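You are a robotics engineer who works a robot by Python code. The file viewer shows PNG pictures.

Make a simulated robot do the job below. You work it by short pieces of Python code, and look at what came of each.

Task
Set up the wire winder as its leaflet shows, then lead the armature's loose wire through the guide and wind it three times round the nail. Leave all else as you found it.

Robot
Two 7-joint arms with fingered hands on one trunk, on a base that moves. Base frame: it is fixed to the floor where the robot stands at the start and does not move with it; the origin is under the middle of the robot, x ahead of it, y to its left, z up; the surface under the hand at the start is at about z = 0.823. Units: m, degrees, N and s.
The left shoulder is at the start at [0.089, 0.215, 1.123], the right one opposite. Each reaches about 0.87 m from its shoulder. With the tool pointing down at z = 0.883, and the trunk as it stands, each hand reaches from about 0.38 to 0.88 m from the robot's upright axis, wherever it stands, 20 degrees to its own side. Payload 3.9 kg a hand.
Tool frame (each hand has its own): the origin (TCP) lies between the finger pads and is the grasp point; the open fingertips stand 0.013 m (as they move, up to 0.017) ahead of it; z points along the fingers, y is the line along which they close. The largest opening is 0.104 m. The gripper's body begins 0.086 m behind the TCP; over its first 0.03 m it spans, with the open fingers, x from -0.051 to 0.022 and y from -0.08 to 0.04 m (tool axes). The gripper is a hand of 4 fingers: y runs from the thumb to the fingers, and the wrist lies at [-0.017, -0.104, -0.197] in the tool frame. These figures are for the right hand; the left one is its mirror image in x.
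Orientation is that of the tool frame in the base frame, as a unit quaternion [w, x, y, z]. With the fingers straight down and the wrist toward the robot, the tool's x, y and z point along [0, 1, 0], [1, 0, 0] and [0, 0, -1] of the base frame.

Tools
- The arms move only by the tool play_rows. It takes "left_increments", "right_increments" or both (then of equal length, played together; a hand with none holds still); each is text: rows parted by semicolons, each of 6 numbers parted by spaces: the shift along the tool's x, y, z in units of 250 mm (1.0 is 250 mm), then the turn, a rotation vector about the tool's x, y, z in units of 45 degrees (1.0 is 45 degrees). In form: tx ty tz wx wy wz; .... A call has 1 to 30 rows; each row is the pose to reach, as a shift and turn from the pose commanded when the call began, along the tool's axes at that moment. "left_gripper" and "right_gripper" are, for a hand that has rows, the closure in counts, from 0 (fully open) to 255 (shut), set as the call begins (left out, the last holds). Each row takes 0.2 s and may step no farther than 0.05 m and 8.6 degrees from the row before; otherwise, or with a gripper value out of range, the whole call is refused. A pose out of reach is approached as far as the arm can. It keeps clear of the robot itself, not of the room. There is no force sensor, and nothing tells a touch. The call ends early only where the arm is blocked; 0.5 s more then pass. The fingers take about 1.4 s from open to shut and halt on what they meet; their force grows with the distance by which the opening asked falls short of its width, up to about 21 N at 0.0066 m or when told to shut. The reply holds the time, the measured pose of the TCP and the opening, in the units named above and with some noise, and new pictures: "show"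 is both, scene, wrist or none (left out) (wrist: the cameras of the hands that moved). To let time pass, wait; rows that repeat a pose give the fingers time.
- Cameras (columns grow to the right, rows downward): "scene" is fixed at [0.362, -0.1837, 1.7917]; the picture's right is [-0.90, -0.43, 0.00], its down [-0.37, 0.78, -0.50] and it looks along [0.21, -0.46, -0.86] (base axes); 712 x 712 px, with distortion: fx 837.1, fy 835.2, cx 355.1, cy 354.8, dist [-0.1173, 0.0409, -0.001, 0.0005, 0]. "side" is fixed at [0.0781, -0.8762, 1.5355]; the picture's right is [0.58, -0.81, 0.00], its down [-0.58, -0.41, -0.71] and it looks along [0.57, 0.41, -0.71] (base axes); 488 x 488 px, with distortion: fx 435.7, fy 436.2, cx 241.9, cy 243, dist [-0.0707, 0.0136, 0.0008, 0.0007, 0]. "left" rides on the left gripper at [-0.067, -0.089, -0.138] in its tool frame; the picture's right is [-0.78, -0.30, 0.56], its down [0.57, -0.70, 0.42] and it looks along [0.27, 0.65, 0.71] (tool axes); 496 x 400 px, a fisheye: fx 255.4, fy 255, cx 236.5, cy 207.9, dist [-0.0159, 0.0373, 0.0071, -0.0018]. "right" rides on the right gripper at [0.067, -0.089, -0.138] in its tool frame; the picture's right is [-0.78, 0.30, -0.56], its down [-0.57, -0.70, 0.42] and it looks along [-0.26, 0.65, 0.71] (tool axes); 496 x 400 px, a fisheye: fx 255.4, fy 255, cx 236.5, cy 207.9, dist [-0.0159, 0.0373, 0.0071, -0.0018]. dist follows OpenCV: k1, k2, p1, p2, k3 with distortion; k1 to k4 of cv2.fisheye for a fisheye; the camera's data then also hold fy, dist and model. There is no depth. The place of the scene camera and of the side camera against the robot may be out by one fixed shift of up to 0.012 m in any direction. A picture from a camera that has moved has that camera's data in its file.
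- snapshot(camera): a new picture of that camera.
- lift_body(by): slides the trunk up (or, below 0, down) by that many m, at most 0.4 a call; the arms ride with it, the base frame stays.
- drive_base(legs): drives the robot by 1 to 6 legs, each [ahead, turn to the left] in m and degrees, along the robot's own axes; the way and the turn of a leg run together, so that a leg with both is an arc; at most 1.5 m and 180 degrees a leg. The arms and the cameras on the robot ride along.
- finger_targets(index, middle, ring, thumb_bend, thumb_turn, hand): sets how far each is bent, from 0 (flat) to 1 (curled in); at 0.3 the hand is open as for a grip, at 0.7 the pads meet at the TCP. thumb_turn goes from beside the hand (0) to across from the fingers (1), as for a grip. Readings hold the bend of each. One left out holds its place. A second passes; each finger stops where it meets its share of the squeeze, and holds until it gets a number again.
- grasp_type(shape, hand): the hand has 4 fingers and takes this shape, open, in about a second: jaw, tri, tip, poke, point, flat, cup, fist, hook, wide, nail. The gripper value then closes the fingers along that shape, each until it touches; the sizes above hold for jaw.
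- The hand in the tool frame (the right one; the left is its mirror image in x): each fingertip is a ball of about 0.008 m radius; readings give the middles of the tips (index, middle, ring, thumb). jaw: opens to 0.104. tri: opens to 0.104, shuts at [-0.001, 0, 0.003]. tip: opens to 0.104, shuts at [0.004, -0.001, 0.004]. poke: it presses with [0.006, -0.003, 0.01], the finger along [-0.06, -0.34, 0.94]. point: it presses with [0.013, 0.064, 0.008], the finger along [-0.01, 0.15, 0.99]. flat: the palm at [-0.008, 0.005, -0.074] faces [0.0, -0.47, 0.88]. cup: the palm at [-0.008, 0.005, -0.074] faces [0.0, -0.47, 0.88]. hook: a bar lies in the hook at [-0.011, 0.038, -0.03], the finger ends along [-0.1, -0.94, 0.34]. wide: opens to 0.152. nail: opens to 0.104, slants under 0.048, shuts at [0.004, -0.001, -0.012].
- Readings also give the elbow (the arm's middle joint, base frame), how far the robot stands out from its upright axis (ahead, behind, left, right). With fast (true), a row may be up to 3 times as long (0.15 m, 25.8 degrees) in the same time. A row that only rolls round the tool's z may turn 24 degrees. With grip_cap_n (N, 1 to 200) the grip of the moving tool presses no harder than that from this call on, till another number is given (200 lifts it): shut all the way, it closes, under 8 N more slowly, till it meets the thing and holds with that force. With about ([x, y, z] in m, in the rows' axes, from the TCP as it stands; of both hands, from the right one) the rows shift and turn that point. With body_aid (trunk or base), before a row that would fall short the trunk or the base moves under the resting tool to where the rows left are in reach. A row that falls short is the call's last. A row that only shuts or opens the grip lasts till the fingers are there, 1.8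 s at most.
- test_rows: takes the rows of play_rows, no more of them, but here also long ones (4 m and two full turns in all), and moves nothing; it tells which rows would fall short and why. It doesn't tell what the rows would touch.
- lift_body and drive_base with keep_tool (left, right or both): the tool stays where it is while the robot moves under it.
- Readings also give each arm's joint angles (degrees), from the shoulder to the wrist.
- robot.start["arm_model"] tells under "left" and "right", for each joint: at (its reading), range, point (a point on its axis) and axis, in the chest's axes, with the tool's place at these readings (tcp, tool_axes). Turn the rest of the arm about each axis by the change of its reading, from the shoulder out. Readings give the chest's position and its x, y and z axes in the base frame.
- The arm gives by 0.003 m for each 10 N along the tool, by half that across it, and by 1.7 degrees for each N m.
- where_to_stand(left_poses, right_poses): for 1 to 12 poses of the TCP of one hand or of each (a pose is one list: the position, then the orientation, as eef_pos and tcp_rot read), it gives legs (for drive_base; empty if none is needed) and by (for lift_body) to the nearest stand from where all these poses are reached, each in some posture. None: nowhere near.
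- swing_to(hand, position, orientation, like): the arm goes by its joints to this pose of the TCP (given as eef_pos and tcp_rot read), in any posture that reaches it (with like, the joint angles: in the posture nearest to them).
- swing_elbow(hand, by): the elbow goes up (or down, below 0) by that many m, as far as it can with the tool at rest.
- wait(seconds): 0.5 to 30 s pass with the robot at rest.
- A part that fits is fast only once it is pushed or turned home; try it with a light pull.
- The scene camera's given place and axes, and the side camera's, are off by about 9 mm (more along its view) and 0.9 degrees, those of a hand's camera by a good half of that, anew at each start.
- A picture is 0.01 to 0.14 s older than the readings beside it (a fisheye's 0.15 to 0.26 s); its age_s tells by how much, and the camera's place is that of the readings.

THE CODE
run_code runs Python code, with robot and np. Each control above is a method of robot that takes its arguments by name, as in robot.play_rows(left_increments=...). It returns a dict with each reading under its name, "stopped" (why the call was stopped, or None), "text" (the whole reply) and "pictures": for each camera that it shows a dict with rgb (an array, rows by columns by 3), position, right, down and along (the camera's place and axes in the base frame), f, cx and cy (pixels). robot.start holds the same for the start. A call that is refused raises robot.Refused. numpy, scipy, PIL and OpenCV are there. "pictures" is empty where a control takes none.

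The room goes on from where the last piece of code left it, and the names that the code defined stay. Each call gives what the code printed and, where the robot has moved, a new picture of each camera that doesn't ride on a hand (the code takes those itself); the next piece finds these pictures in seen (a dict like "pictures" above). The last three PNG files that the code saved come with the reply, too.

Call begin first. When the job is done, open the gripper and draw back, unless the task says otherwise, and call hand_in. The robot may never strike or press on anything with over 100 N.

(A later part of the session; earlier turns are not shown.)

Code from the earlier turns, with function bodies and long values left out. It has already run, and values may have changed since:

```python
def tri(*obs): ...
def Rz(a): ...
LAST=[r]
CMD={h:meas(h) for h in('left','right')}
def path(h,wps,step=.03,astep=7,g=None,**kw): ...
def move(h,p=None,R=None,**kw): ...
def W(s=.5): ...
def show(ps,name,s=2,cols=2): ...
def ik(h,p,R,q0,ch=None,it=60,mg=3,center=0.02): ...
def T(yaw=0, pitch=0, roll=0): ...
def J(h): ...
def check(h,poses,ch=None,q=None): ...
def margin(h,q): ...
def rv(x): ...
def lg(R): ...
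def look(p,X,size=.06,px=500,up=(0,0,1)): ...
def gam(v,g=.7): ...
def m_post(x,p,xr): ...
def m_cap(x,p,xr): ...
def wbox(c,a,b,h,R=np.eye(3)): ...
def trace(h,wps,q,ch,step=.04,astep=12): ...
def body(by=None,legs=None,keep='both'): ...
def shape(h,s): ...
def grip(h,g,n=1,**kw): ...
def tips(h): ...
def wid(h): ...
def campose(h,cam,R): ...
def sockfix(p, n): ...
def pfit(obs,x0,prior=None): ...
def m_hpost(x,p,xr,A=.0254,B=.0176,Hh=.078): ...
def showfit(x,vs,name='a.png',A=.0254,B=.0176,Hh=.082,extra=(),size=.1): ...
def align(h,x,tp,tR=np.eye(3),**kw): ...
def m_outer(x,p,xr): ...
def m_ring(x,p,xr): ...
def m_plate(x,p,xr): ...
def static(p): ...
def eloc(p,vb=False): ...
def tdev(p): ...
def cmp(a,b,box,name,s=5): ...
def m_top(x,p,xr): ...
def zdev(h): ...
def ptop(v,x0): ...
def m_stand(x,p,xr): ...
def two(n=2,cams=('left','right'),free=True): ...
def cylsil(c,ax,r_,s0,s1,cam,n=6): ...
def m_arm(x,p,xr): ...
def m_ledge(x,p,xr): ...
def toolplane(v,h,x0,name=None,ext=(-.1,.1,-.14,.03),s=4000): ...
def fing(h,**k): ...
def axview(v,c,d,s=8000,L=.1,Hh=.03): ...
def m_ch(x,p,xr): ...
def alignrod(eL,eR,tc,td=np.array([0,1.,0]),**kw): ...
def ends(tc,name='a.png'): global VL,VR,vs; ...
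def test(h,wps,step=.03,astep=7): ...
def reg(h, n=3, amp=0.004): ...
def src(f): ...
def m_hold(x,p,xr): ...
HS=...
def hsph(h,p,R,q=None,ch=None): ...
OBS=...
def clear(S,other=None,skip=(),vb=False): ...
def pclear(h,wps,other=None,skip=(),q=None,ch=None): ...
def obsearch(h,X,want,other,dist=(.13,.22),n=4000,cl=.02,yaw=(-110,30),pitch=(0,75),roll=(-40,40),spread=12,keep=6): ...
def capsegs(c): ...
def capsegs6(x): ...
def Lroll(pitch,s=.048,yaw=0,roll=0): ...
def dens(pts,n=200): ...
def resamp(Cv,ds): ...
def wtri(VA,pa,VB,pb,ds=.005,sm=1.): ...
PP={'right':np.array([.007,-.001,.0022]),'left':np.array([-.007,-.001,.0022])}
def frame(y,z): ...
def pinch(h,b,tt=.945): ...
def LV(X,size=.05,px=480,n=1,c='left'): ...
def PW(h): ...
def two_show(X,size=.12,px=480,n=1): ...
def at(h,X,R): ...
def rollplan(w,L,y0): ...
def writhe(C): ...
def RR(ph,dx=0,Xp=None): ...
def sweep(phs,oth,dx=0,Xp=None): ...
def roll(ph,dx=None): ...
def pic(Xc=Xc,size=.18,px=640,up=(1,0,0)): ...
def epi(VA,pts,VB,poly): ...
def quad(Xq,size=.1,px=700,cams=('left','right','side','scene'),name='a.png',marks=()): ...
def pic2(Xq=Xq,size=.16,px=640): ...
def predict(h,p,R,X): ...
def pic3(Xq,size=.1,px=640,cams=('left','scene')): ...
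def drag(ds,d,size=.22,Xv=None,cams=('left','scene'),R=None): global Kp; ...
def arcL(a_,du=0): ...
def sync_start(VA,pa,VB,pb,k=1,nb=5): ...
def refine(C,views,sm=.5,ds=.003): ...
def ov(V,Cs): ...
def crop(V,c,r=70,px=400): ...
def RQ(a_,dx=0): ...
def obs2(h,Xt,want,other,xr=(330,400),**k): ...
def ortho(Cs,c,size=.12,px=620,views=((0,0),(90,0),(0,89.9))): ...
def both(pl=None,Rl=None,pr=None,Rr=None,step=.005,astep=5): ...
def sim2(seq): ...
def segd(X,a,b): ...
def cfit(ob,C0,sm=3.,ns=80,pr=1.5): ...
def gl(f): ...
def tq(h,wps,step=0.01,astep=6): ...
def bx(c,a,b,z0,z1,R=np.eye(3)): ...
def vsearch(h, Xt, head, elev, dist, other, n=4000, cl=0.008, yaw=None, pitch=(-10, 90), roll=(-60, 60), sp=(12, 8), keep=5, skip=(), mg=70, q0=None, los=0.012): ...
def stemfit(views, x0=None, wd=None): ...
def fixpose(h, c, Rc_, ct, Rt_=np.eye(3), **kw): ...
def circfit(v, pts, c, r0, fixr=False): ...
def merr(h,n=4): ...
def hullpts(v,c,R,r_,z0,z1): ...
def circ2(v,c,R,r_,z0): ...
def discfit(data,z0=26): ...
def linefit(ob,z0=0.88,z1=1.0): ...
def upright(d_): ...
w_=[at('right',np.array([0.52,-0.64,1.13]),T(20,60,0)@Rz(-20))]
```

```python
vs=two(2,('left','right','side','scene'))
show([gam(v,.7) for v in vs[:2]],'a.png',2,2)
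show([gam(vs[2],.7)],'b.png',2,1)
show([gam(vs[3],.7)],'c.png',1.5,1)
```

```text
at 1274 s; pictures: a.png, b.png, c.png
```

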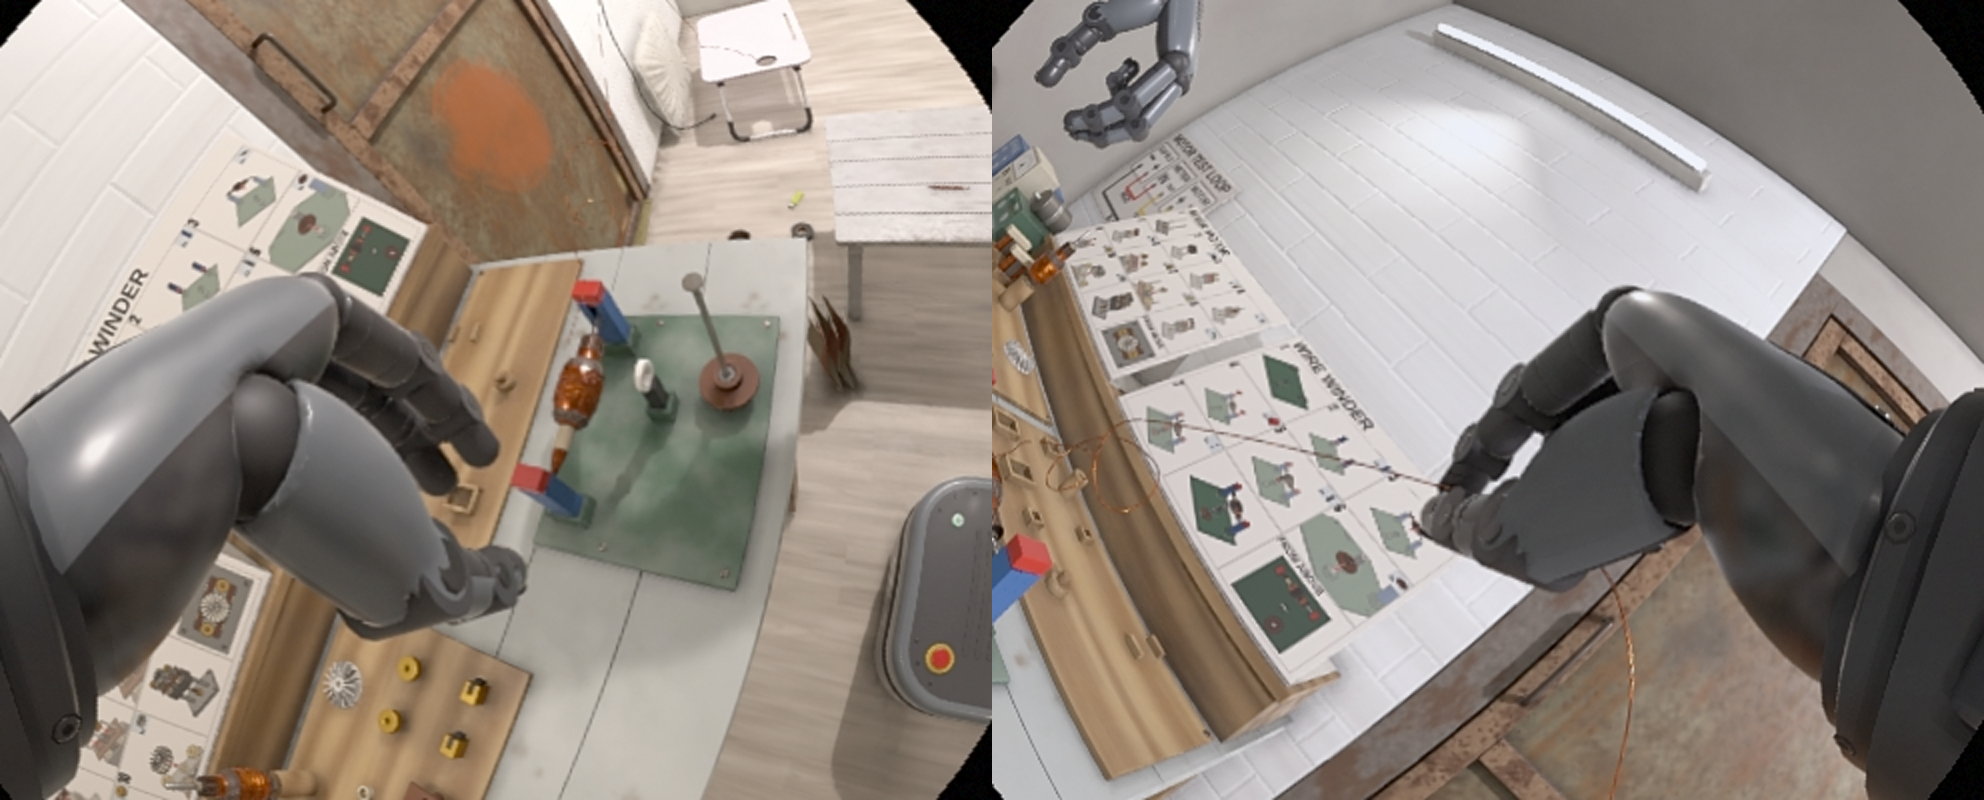

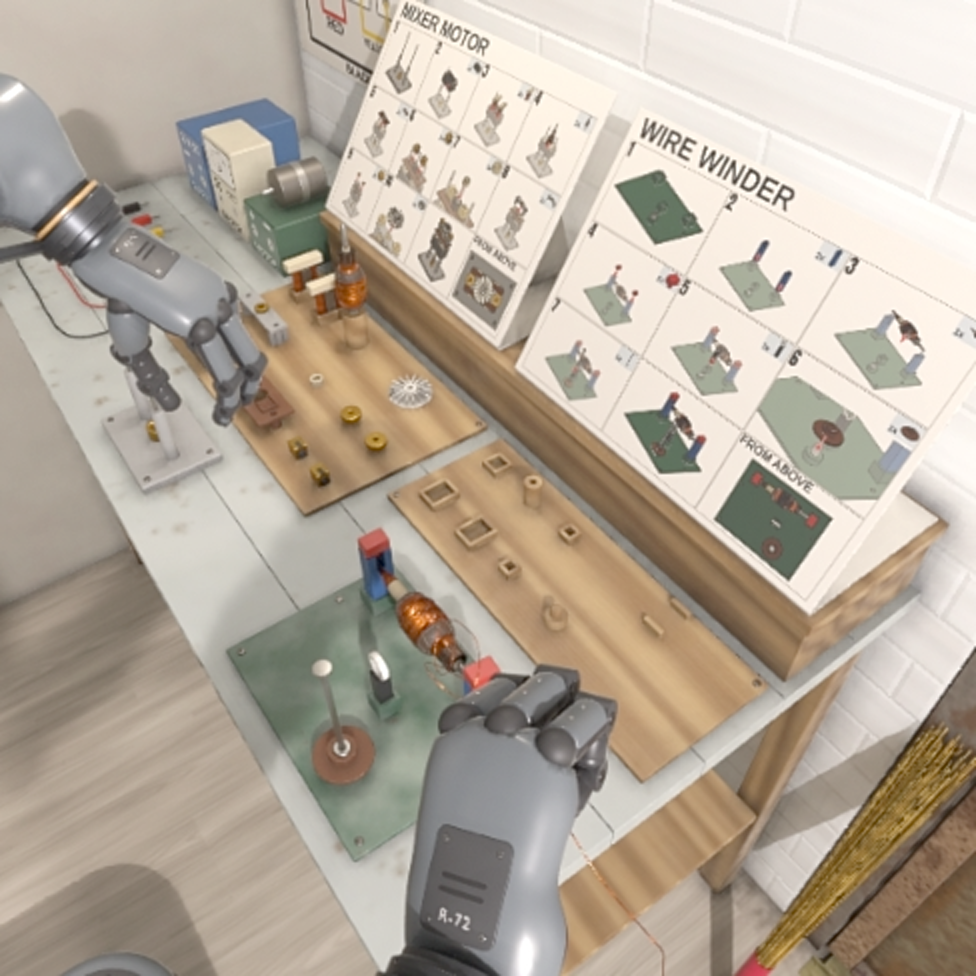

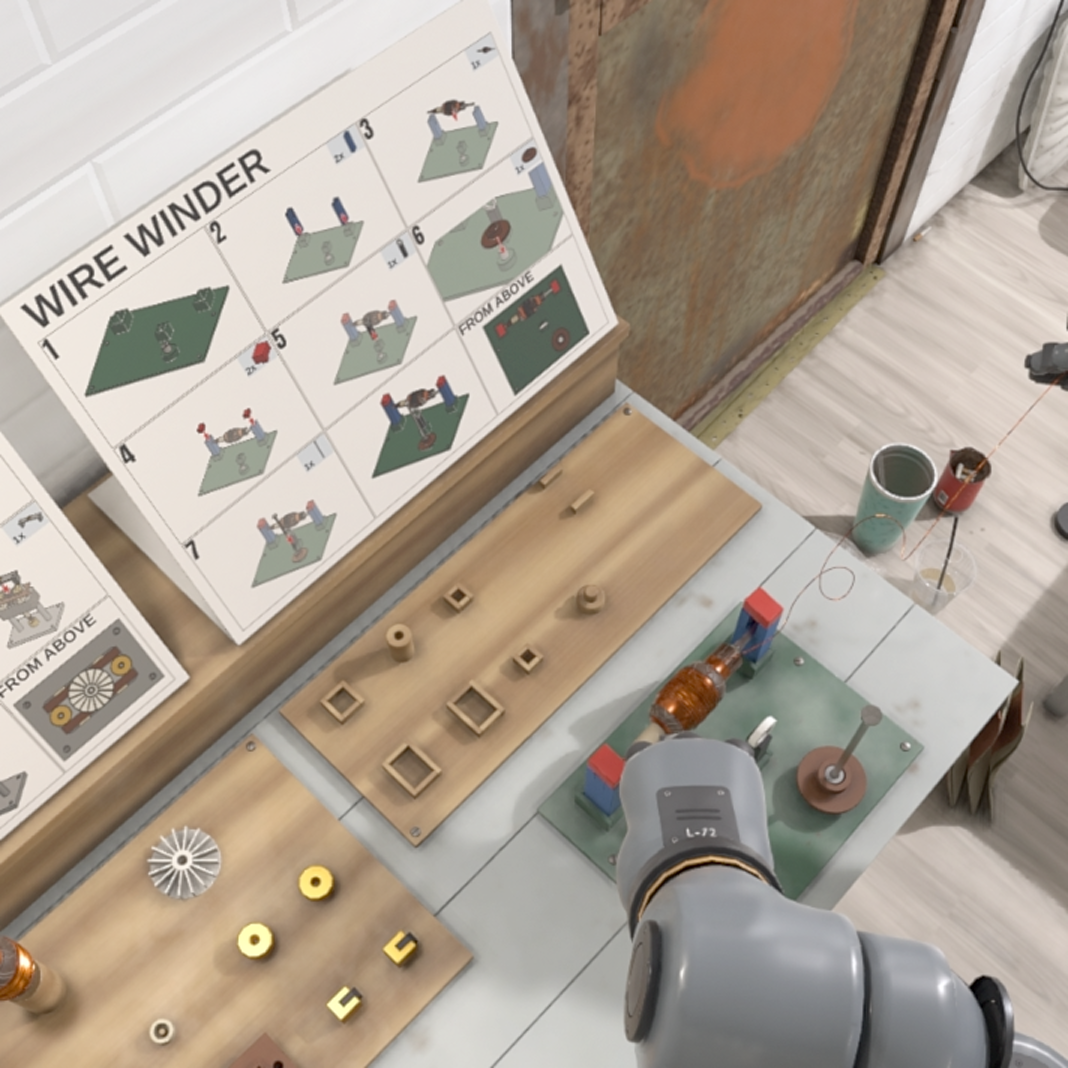

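```python
print(HS)
print(OBS.keys() if isinstance(OBS,dict) else OBS)
R=CMD['right'][1]
wps=[at('right',(0.53,-0.60,1.17),R),at('right',(0.545,-0.55,1.195),R)]
print(tq('right',wps))
```

```text
[[ 0.     0.     0.     0.022]
 [-0.01   0.03  -0.03   0.033]
 [ 0.    -0.03  -0.04   0.025]
 [-0.012  0.    -0.07   0.045]
 [-0.014 -0.03  -0.11   0.05 ]
 [-0.016 -0.065 -0.15   0.045]
 [-0.017 -0.104 -0.197  0.062]
 [ 0.067 -0.089 -0.138  0.028]]
dict_keys(['postL', 'postR', 'arm', 'rod1', 'rod2', 'marm', 'wire', 'guide', 'nail'])
every row is in reach
at 1274 s; pictures: scene, side
```

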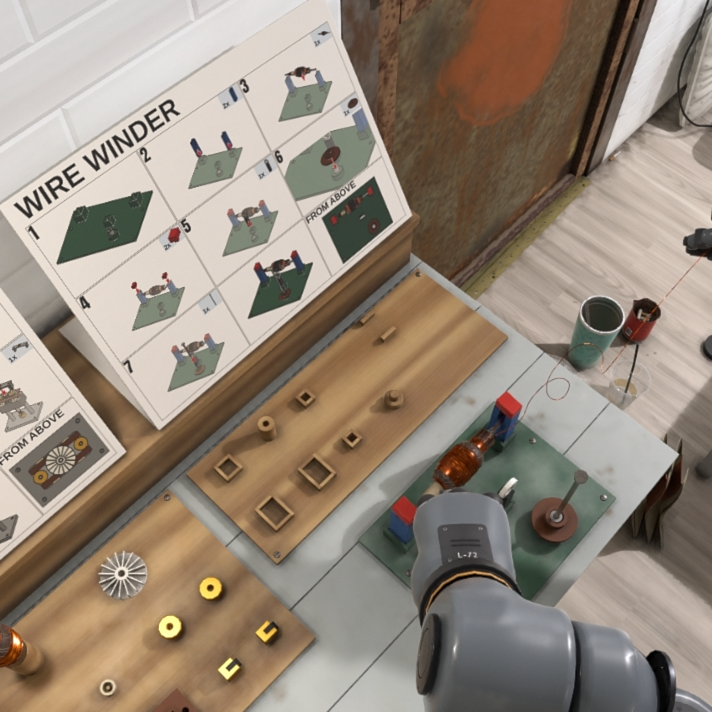

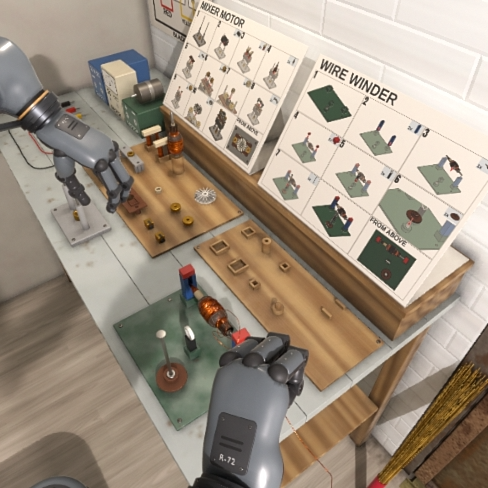

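```python
OBS.pop('wire',None)
path('right',wps,step=.01)
RL=T(-45,40)
print(tq('left',[(np.array([0.52,-0.33,1.08]),RL)]))
print(pclear('left',[(np.array([0.52,-0.33,1.08]),RL)],hsph('right',*CMD['right'],J('right'))))
move('left',np.array([0.52,-0.33,1.08]),RL,grip_cap_n=200)
W(1.5)
vs=two(2,('left','right','side','scene'))
show([gam(v,.7) for v in vs[:2]],'a.png',2,2)
show([gam(vs[2],.7)],'b.png',2,1)
show([gam(vs[3],.7)],'c.png',1.5,1)
```

```text
every row is in reach
(np.float64(0.133), 'nail', 'margin', 7, 'err', np.float64(0.0), array([ 12.,  43., -18., 136.,  44., -43.,   9.]))
at 1280 s; pictures: scene, side, a.png, b.png, c.png
```

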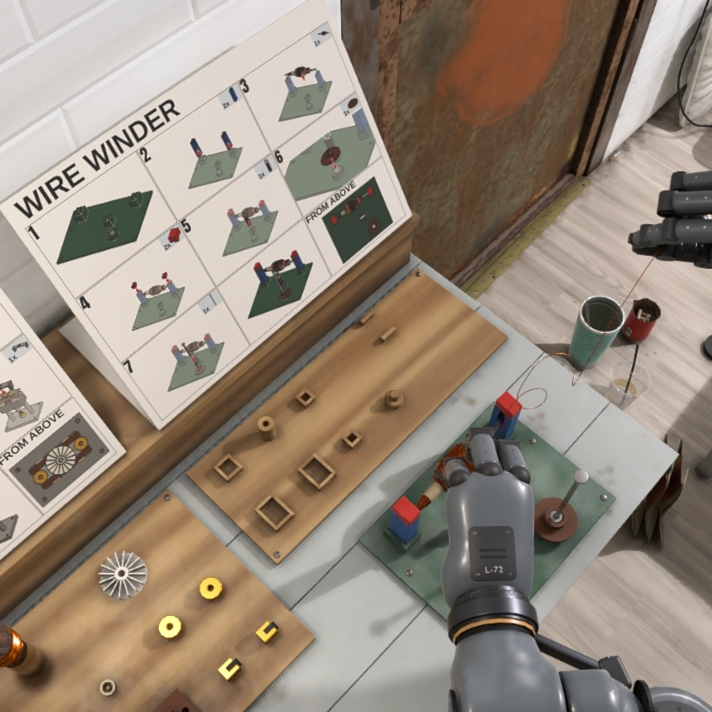

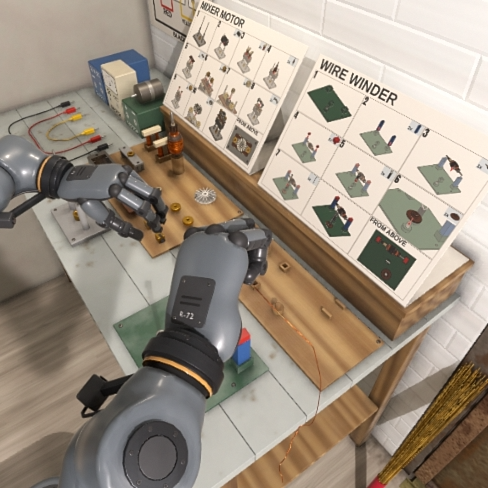

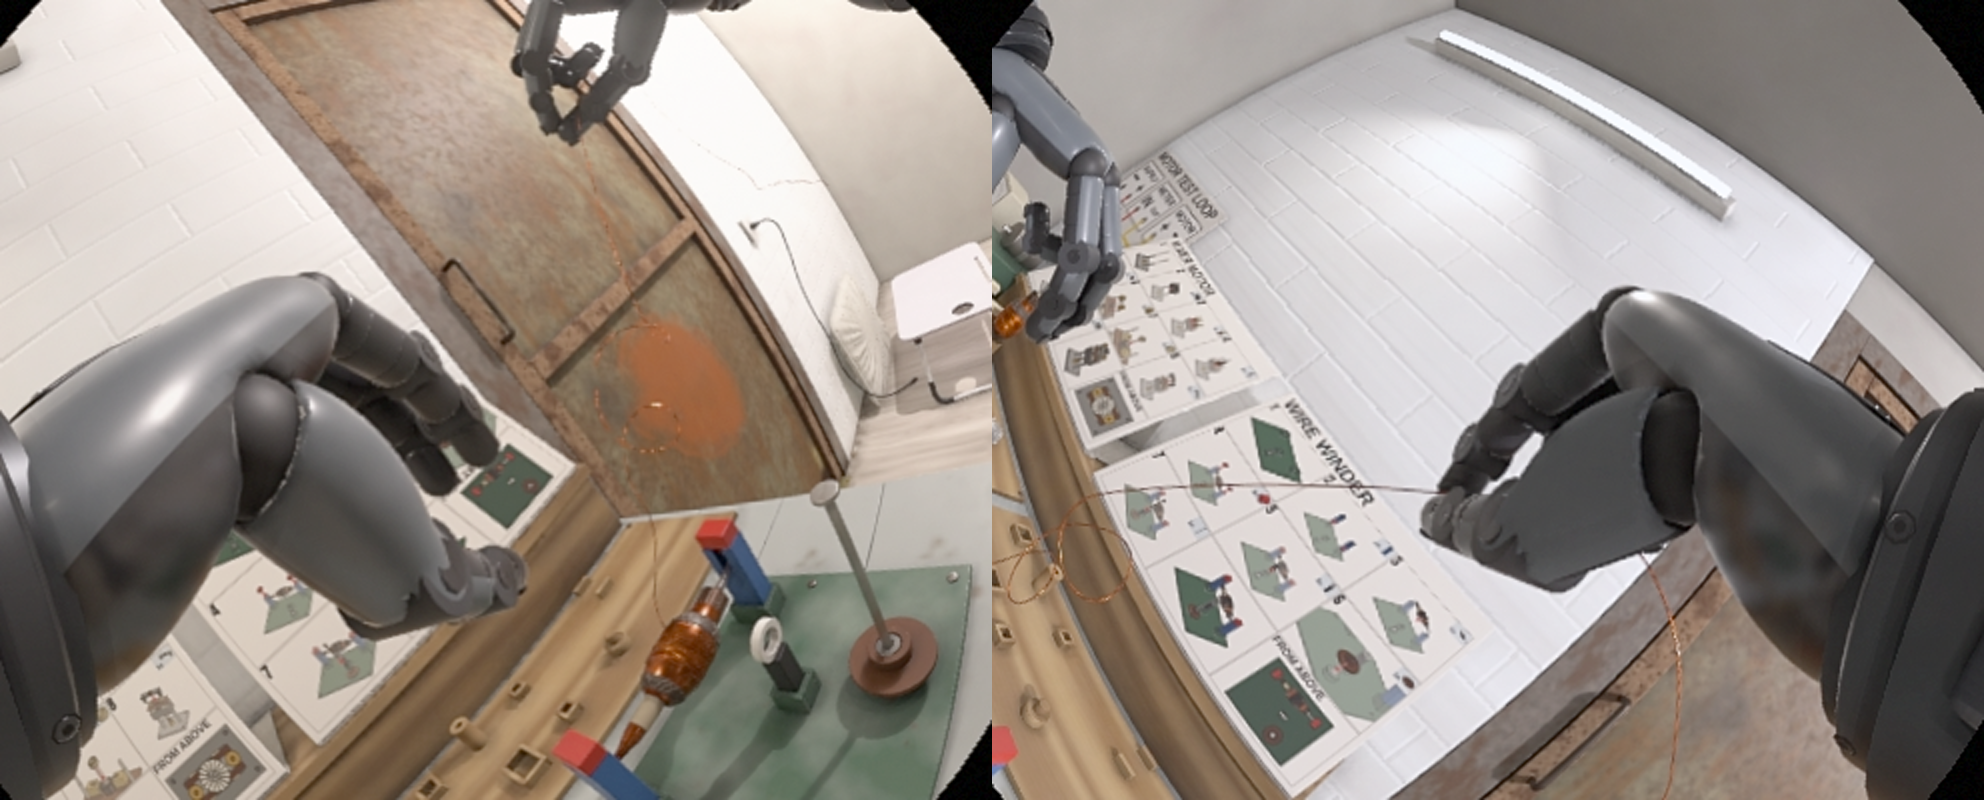

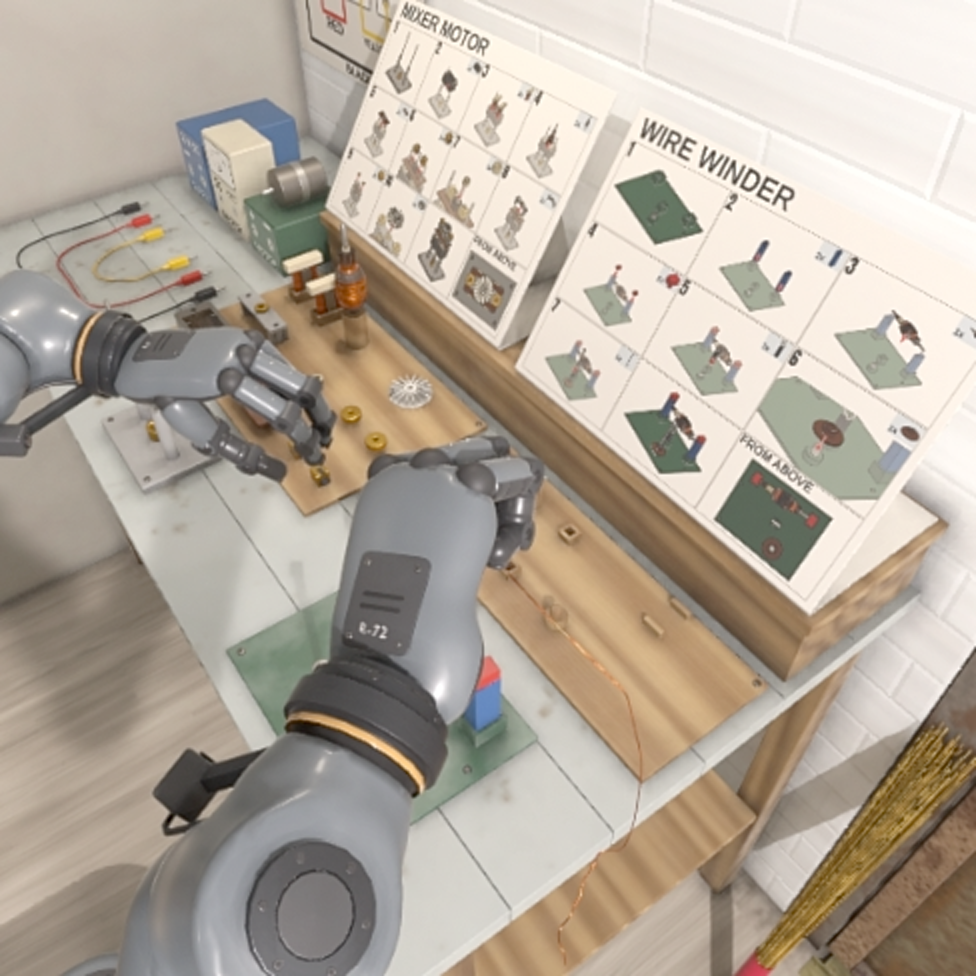

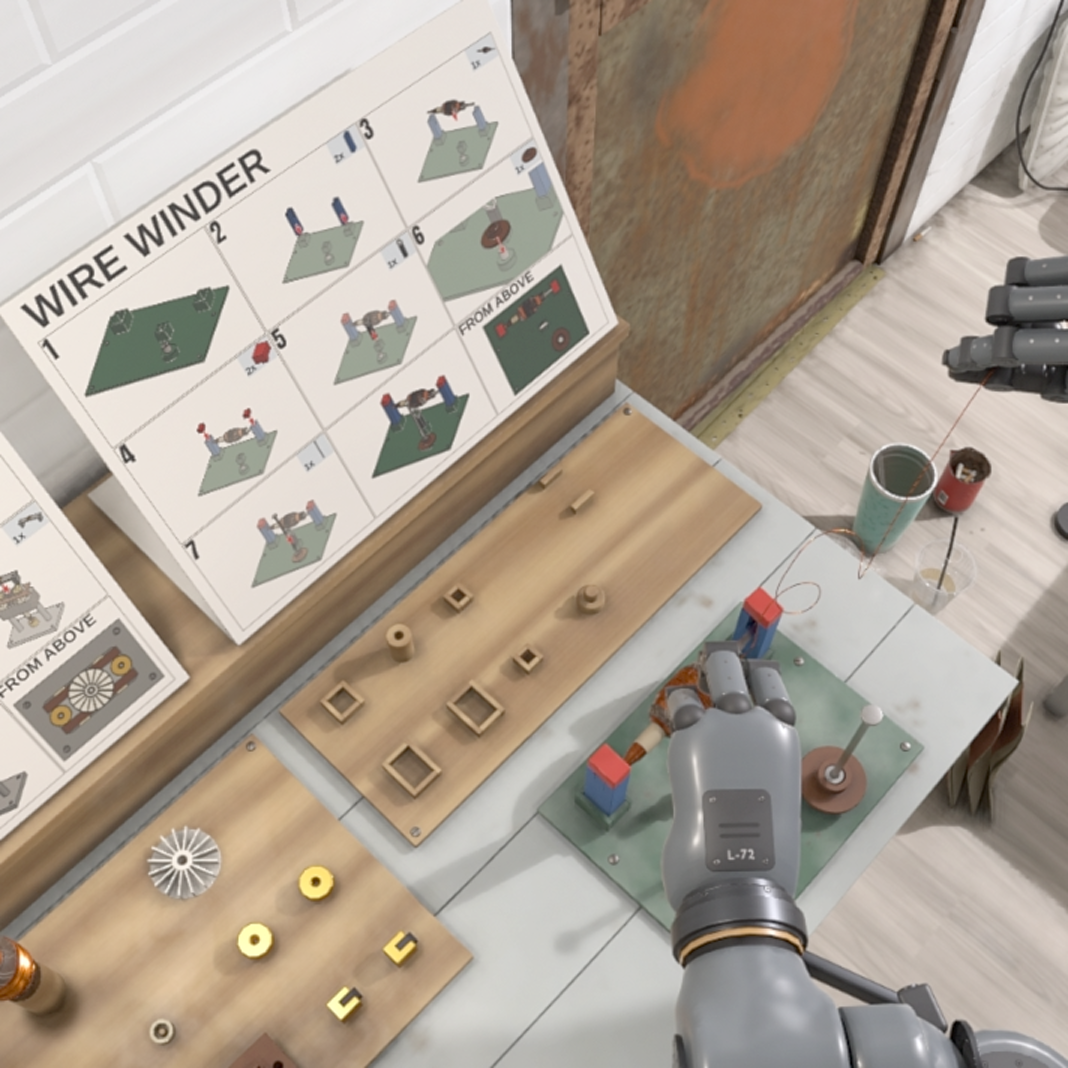

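```python
vs=two(4,('left','right','side'))
a=gam(look(vs[2],(0.52,-0.68,1.08),.25,900),.8)
b=gam(look(vs[0],(0.53,-0.70,1.08),.35,900),.8)
show([a,b],'a.png',1,2)
print(vs[0]['position'],vs[1]['position'],vs[2]['position'])
```

```text
[ 0.3694 -0.2662  1.1247] [ 0.371  -0.5835  1.1742] [ 0.3609 -0.8012  1.5324]
at 1280 s; pictures: a.png
```

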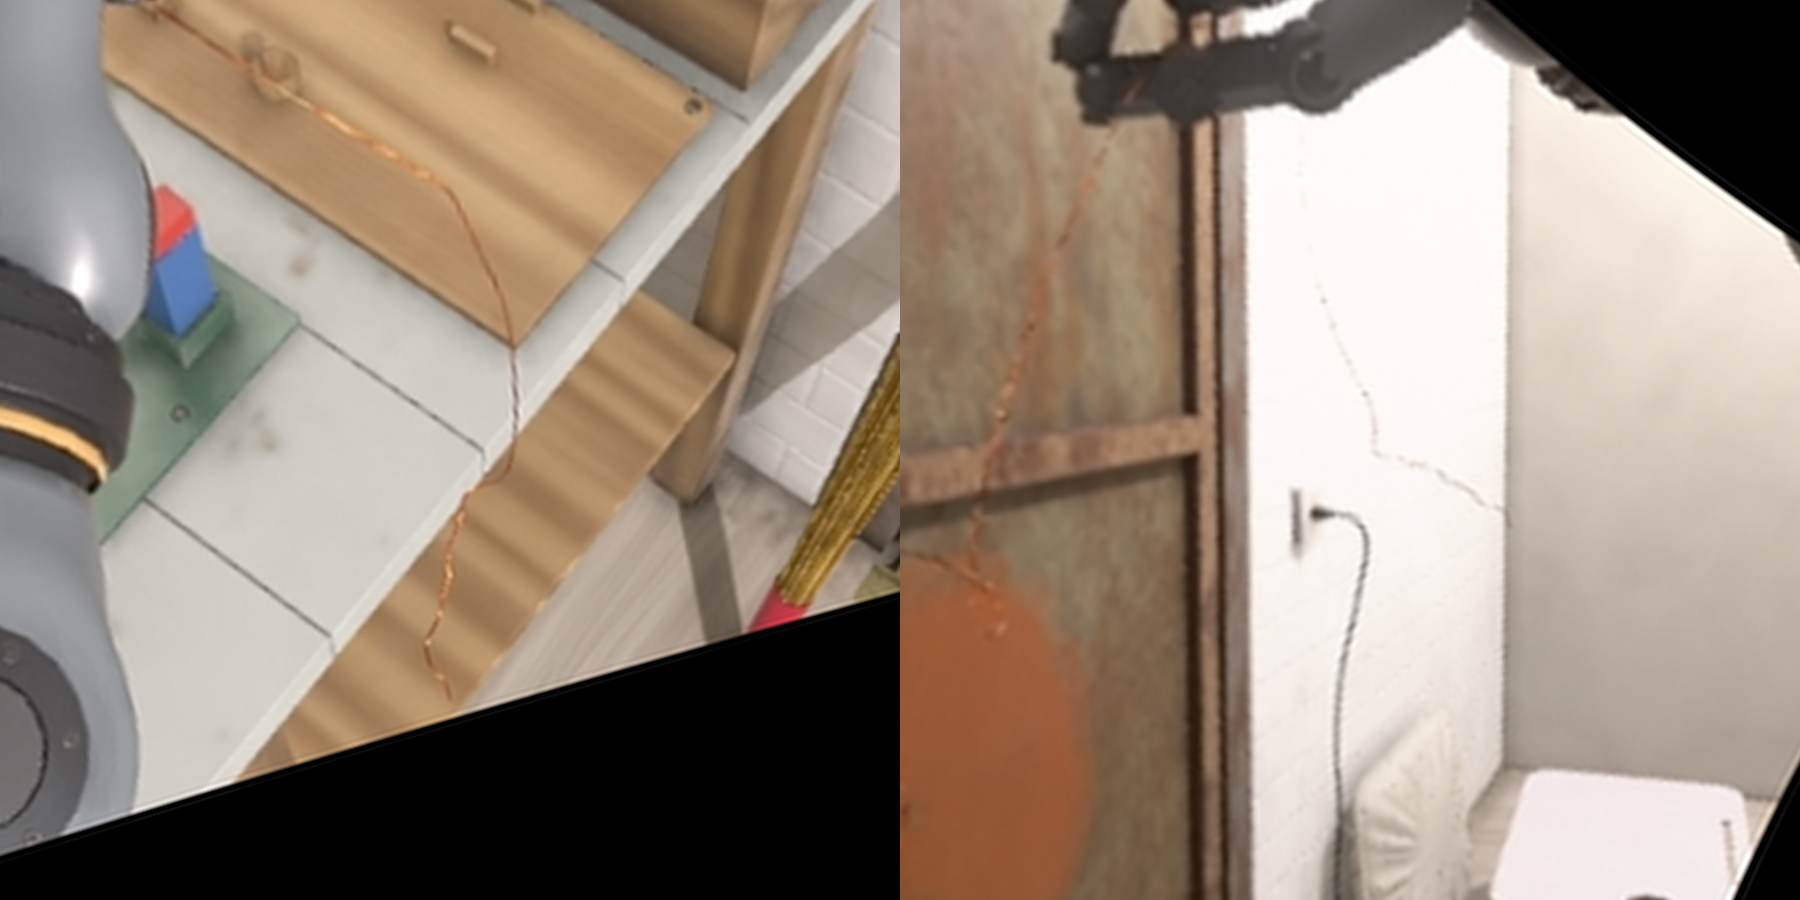

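```python
pb=[(400,130),(402,190),(420,290),(445,355),(473,412),(478,453),(520,462),(565,488),(588,508),(612,523)]
pa=[(150,12),(290,95),(440,182),(470,230),(505,310),(516,380),(512,465),(467,495),(450,560),(442,610),(428,648),(452,698)]
print(tri((a,np.array([467,495.])),(b,np.array([478,453.]))),tri((a,np.array([452,698.])),(b,np.array([612,523.]))))
r=epi(b,pb,a,pa)
```

```text
(array([ 0.5138, -0.6914,  1.0794]), array([0.0016, 0.0016])) (array([ 0.47  , -0.7188,  1.0517]), array([0.0003, 0.0003]))
(400, 130) [((396, 144), [0.5319, -0.6558, 1.1949])]
(402, 190) [((455, 204), [0.5367, -0.6689, 1.1762])]
(420, 290) [((506, 314), [0.5363, -0.6852, 1.1411])]
(445, 355) [((518, 395), [0.53, -0.6948, 1.1168])]
(473, 412) [((510, 467), [0.5204, -0.7, 1.0949])]
(478, 453) [((478, 487), [0.5159, -0.6929, 1.0798])]
(520, 462) [((451, 539), [0.5001, -0.6958, 1.0767])]
(565, 488) [((442, 611), [0.4848, -0.7041, 1.0665])]
(588, 508) [((428, 647), [0.4762, -0.7059, 1.059])]
(612, 523) []
at 1280 s; pictures: none, as the robot has not moved
```

```python
vs=two(3,('left','right','scene'))
Xc=(0.56,-0.50,1.08)
A,B,C=[gam(look(v,Xc,.3,800),.8) for v in vs]
show([A,B,C],'a.png',1,2)
```

```text
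at 1280 s; pictures: a.png
```

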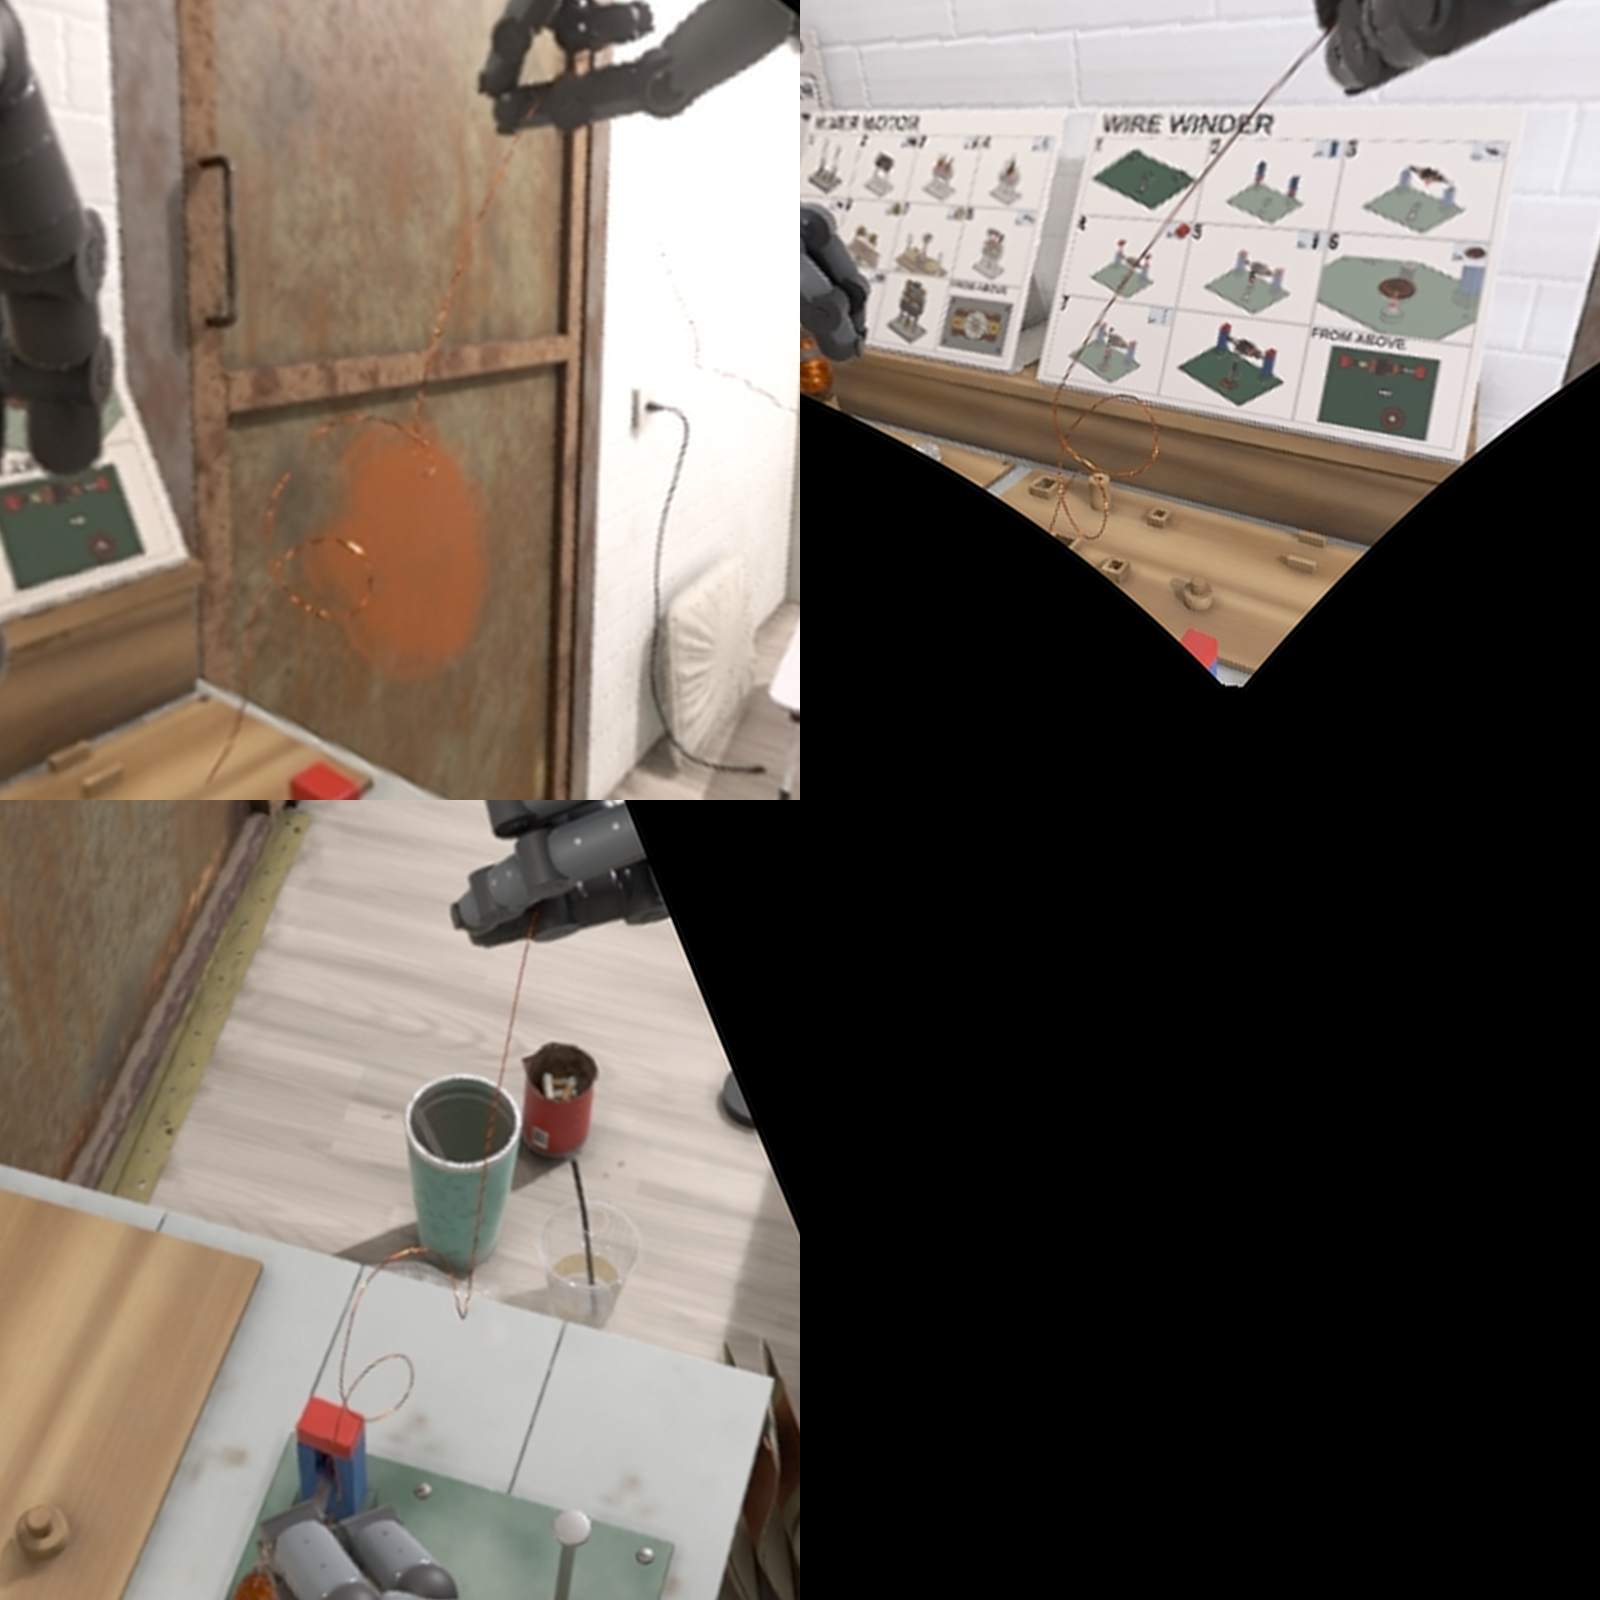

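```python
pA=[(540,98),(510,150),(480,220),(458,280),(440,330),(425,385),(418,420)]
pB=[(530,30),(480,87),(420,157),(372,218),(335,262),(300,320),(272,367),(256,405)]
pC=[(535,115),(520,190),(502,280),(487,360),(476,440),(468,500)]
r=epi(B,pB,A,pA); r2=epi(B,pB,C,pC)
```

```text
(530, 30) []
(480, 87) [((526, 120), [0.5287, -0.535, 1.1822])]
(420, 157) [((505, 160), [0.528, -0.5199, 1.1663])]
(372, 218) [((487, 203), [0.5267, -0.5064, 1.1504])]
(335, 262) [((473, 240), [0.5246, -0.4952, 1.1377])]
(300, 320) [((452, 297), [0.5238, -0.4824, 1.1189])]
(272, 367) [((433, 352), [0.5226, -0.4711, 1.102])]
(256, 405) [((422, 401), [0.5215, -0.4638, 1.0874])]
(530, 30) [((532, 130), [0.5277, -0.5464, 1.1934])]
(480, 87) [((523, 175), [0.5271, -0.5355, 1.1821])]
(420, 157) [((511, 237), [0.5264, -0.5206, 1.1664])]
(372, 218) [((499, 295), [0.5259, -0.5068, 1.1505])]
(335, 262) [((490, 344), [0.5252, -0.4949, 1.1375])]
(300, 320) [((481, 403), [0.524, -0.4823, 1.1188])]
(272, 367) [((474, 455), [0.5225, -0.4712, 1.102])]
(256, 405) [((469, 495), [0.5218, -0.4636, 1.0872])]
at 1280 s; pictures: none, as the robot has not moved
```

```python
print(LAST[0]['left_bend'],tips('left'),LAST[0]['right_bend'],tips('right'),PP)
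Xg=np.array([0.5254,-0.4985,1.1415]);d=np.array([0.04,-0.635,0.77]);d/=np.linalg.norm(d)
def Rxz(x,z):
    x=np.array(x,float);x/=np.linalg.norm(x);z=np.array(z,float);z=z-x*(z@x);z/=np.linalg.norm(z);return np.c_[x,np.cross(z,x),z]
SR=hsph('right',*CMD['right'],J('right'))
for th in(40,55,70,85,100):
    z=np.cos(np.radians(th))*np.array([1,0,0])+np.sin(np.radians(th))*np.array([0,-.77,-.635])
    R=Rxz(-d,z);p=Xg-R@np.array([0,0,.0035])
    q,e=ik('left',p,R,J('left'),it=100)
    print(th,np.round(q),round(e,4),margin('left',q),clear(hsph('left',p,R,q),SR))
```

```text
[0.58, 0.58, 0.95, 0.58, 1.0] [[-0.0088  0.0239  0.0038]
 [ 0.0112  0.0233  0.004 ]
 [ 0.0294 -0.0067 -0.0542]
 [ 0.0001 -0.0247  0.0017]] [0.71, 0.93, 0.95, 0.71, 0.97] [[ 0.0068  0.0054  0.0022]
 [-0.0109 -0.0029 -0.0463]
 [-0.03   -0.0064 -0.0545]
 [ 0.0085 -0.0068  0.0017]] {'right': array([ 0.007 , -0.001 ,  0.0022]), 'left': array([-0.007 , -0.001 ,  0.0022])}
40 [ 20.  -6. -49. 110. -56. -70. 101.] 0.0001 16.78261781574075 (np.float64(0.012527025478548958), 'other')
55 [ 23.  -3. -45. 118. -33. -73.  89.] 0.0001 19.82614667592914 (np.float64(0.040834319617402075), 'other')
70 [ 30.   2. -38. 122.  -8. -79.  83.] 0.0 22.178662804319472 (np.float64(0.04069832534511702), 'other')
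85 [ 36.   8. -30. 121.  18. -83.  80.] 0.0 22.72462018280308 (np.float64(0.04052384432459052), 'other')
100 [ 43.  15. -25. 116.  43. -83.  77.] 0.0001 28.187356925134466 (np.float64(0.04032261549113633), 'other')
at 1280 s; pictures: none, as the robot has not moved
```

```python
th=78
z=np.cos(np.radians(th))*np.array([1,0,0])+np.sin(np.radians(th))*np.array([0,-.77,-.635])
RG=Rxz(-d,z);pG=Xg-RG@np.array([0,0,.0035])
wps=[(np.array([0.52,-0.37,1.19]),rv(lg(RG@CMD['left'][1].T)*.6)@CMD['left'][1]),(pG-0.07*RG[:,2],RG),(pG-0.03*RG[:,2],RG)]
print(tq('left',wps,step=.02));print(pclear('left',wps,SR))
```

```text
every row is in reach
(np.float64(0.051), 'other', 'margin', 7, 'err', np.float64(0.0), array([ 41.,  24., -37., 128.,  18., -80.,  95.]))
at 1280 s; pictures: scene, side
```

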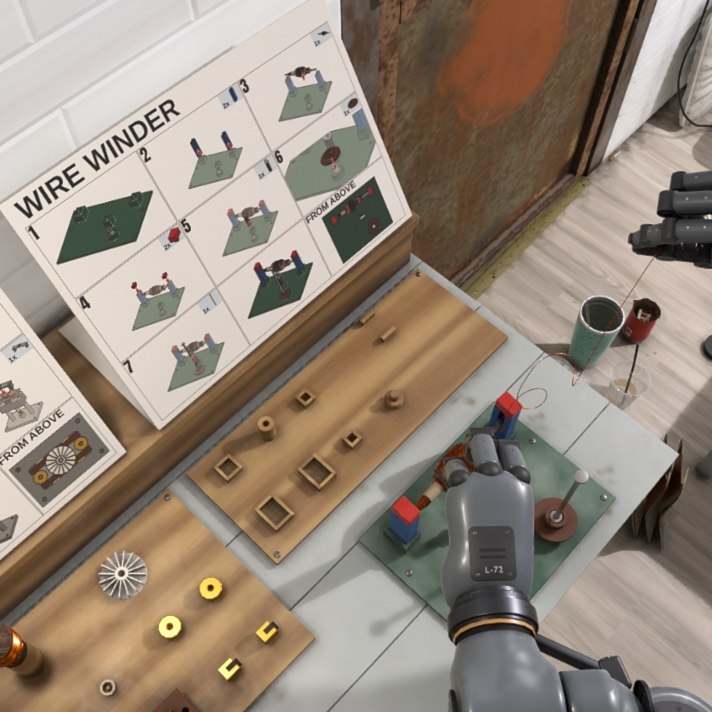

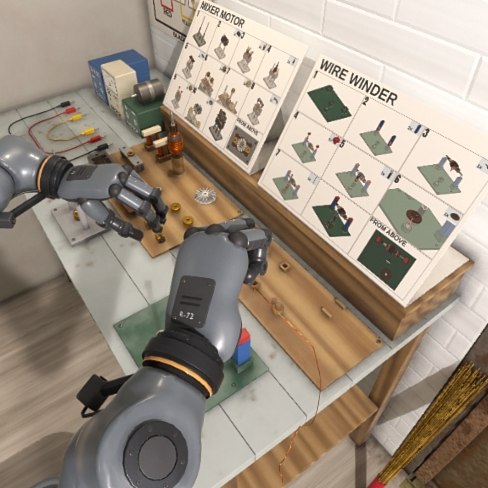

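```python
path('left',wps,step=.02)
W(.5)
o=quad(Xg,.12,700,marks=[Xg])
print(J('left'))
```

```text
[35.3, 11.2, -32.0, 126.8, 11.7, -84.3, 84.1]
at 1283 s; pictures: scene, side, a.png
```

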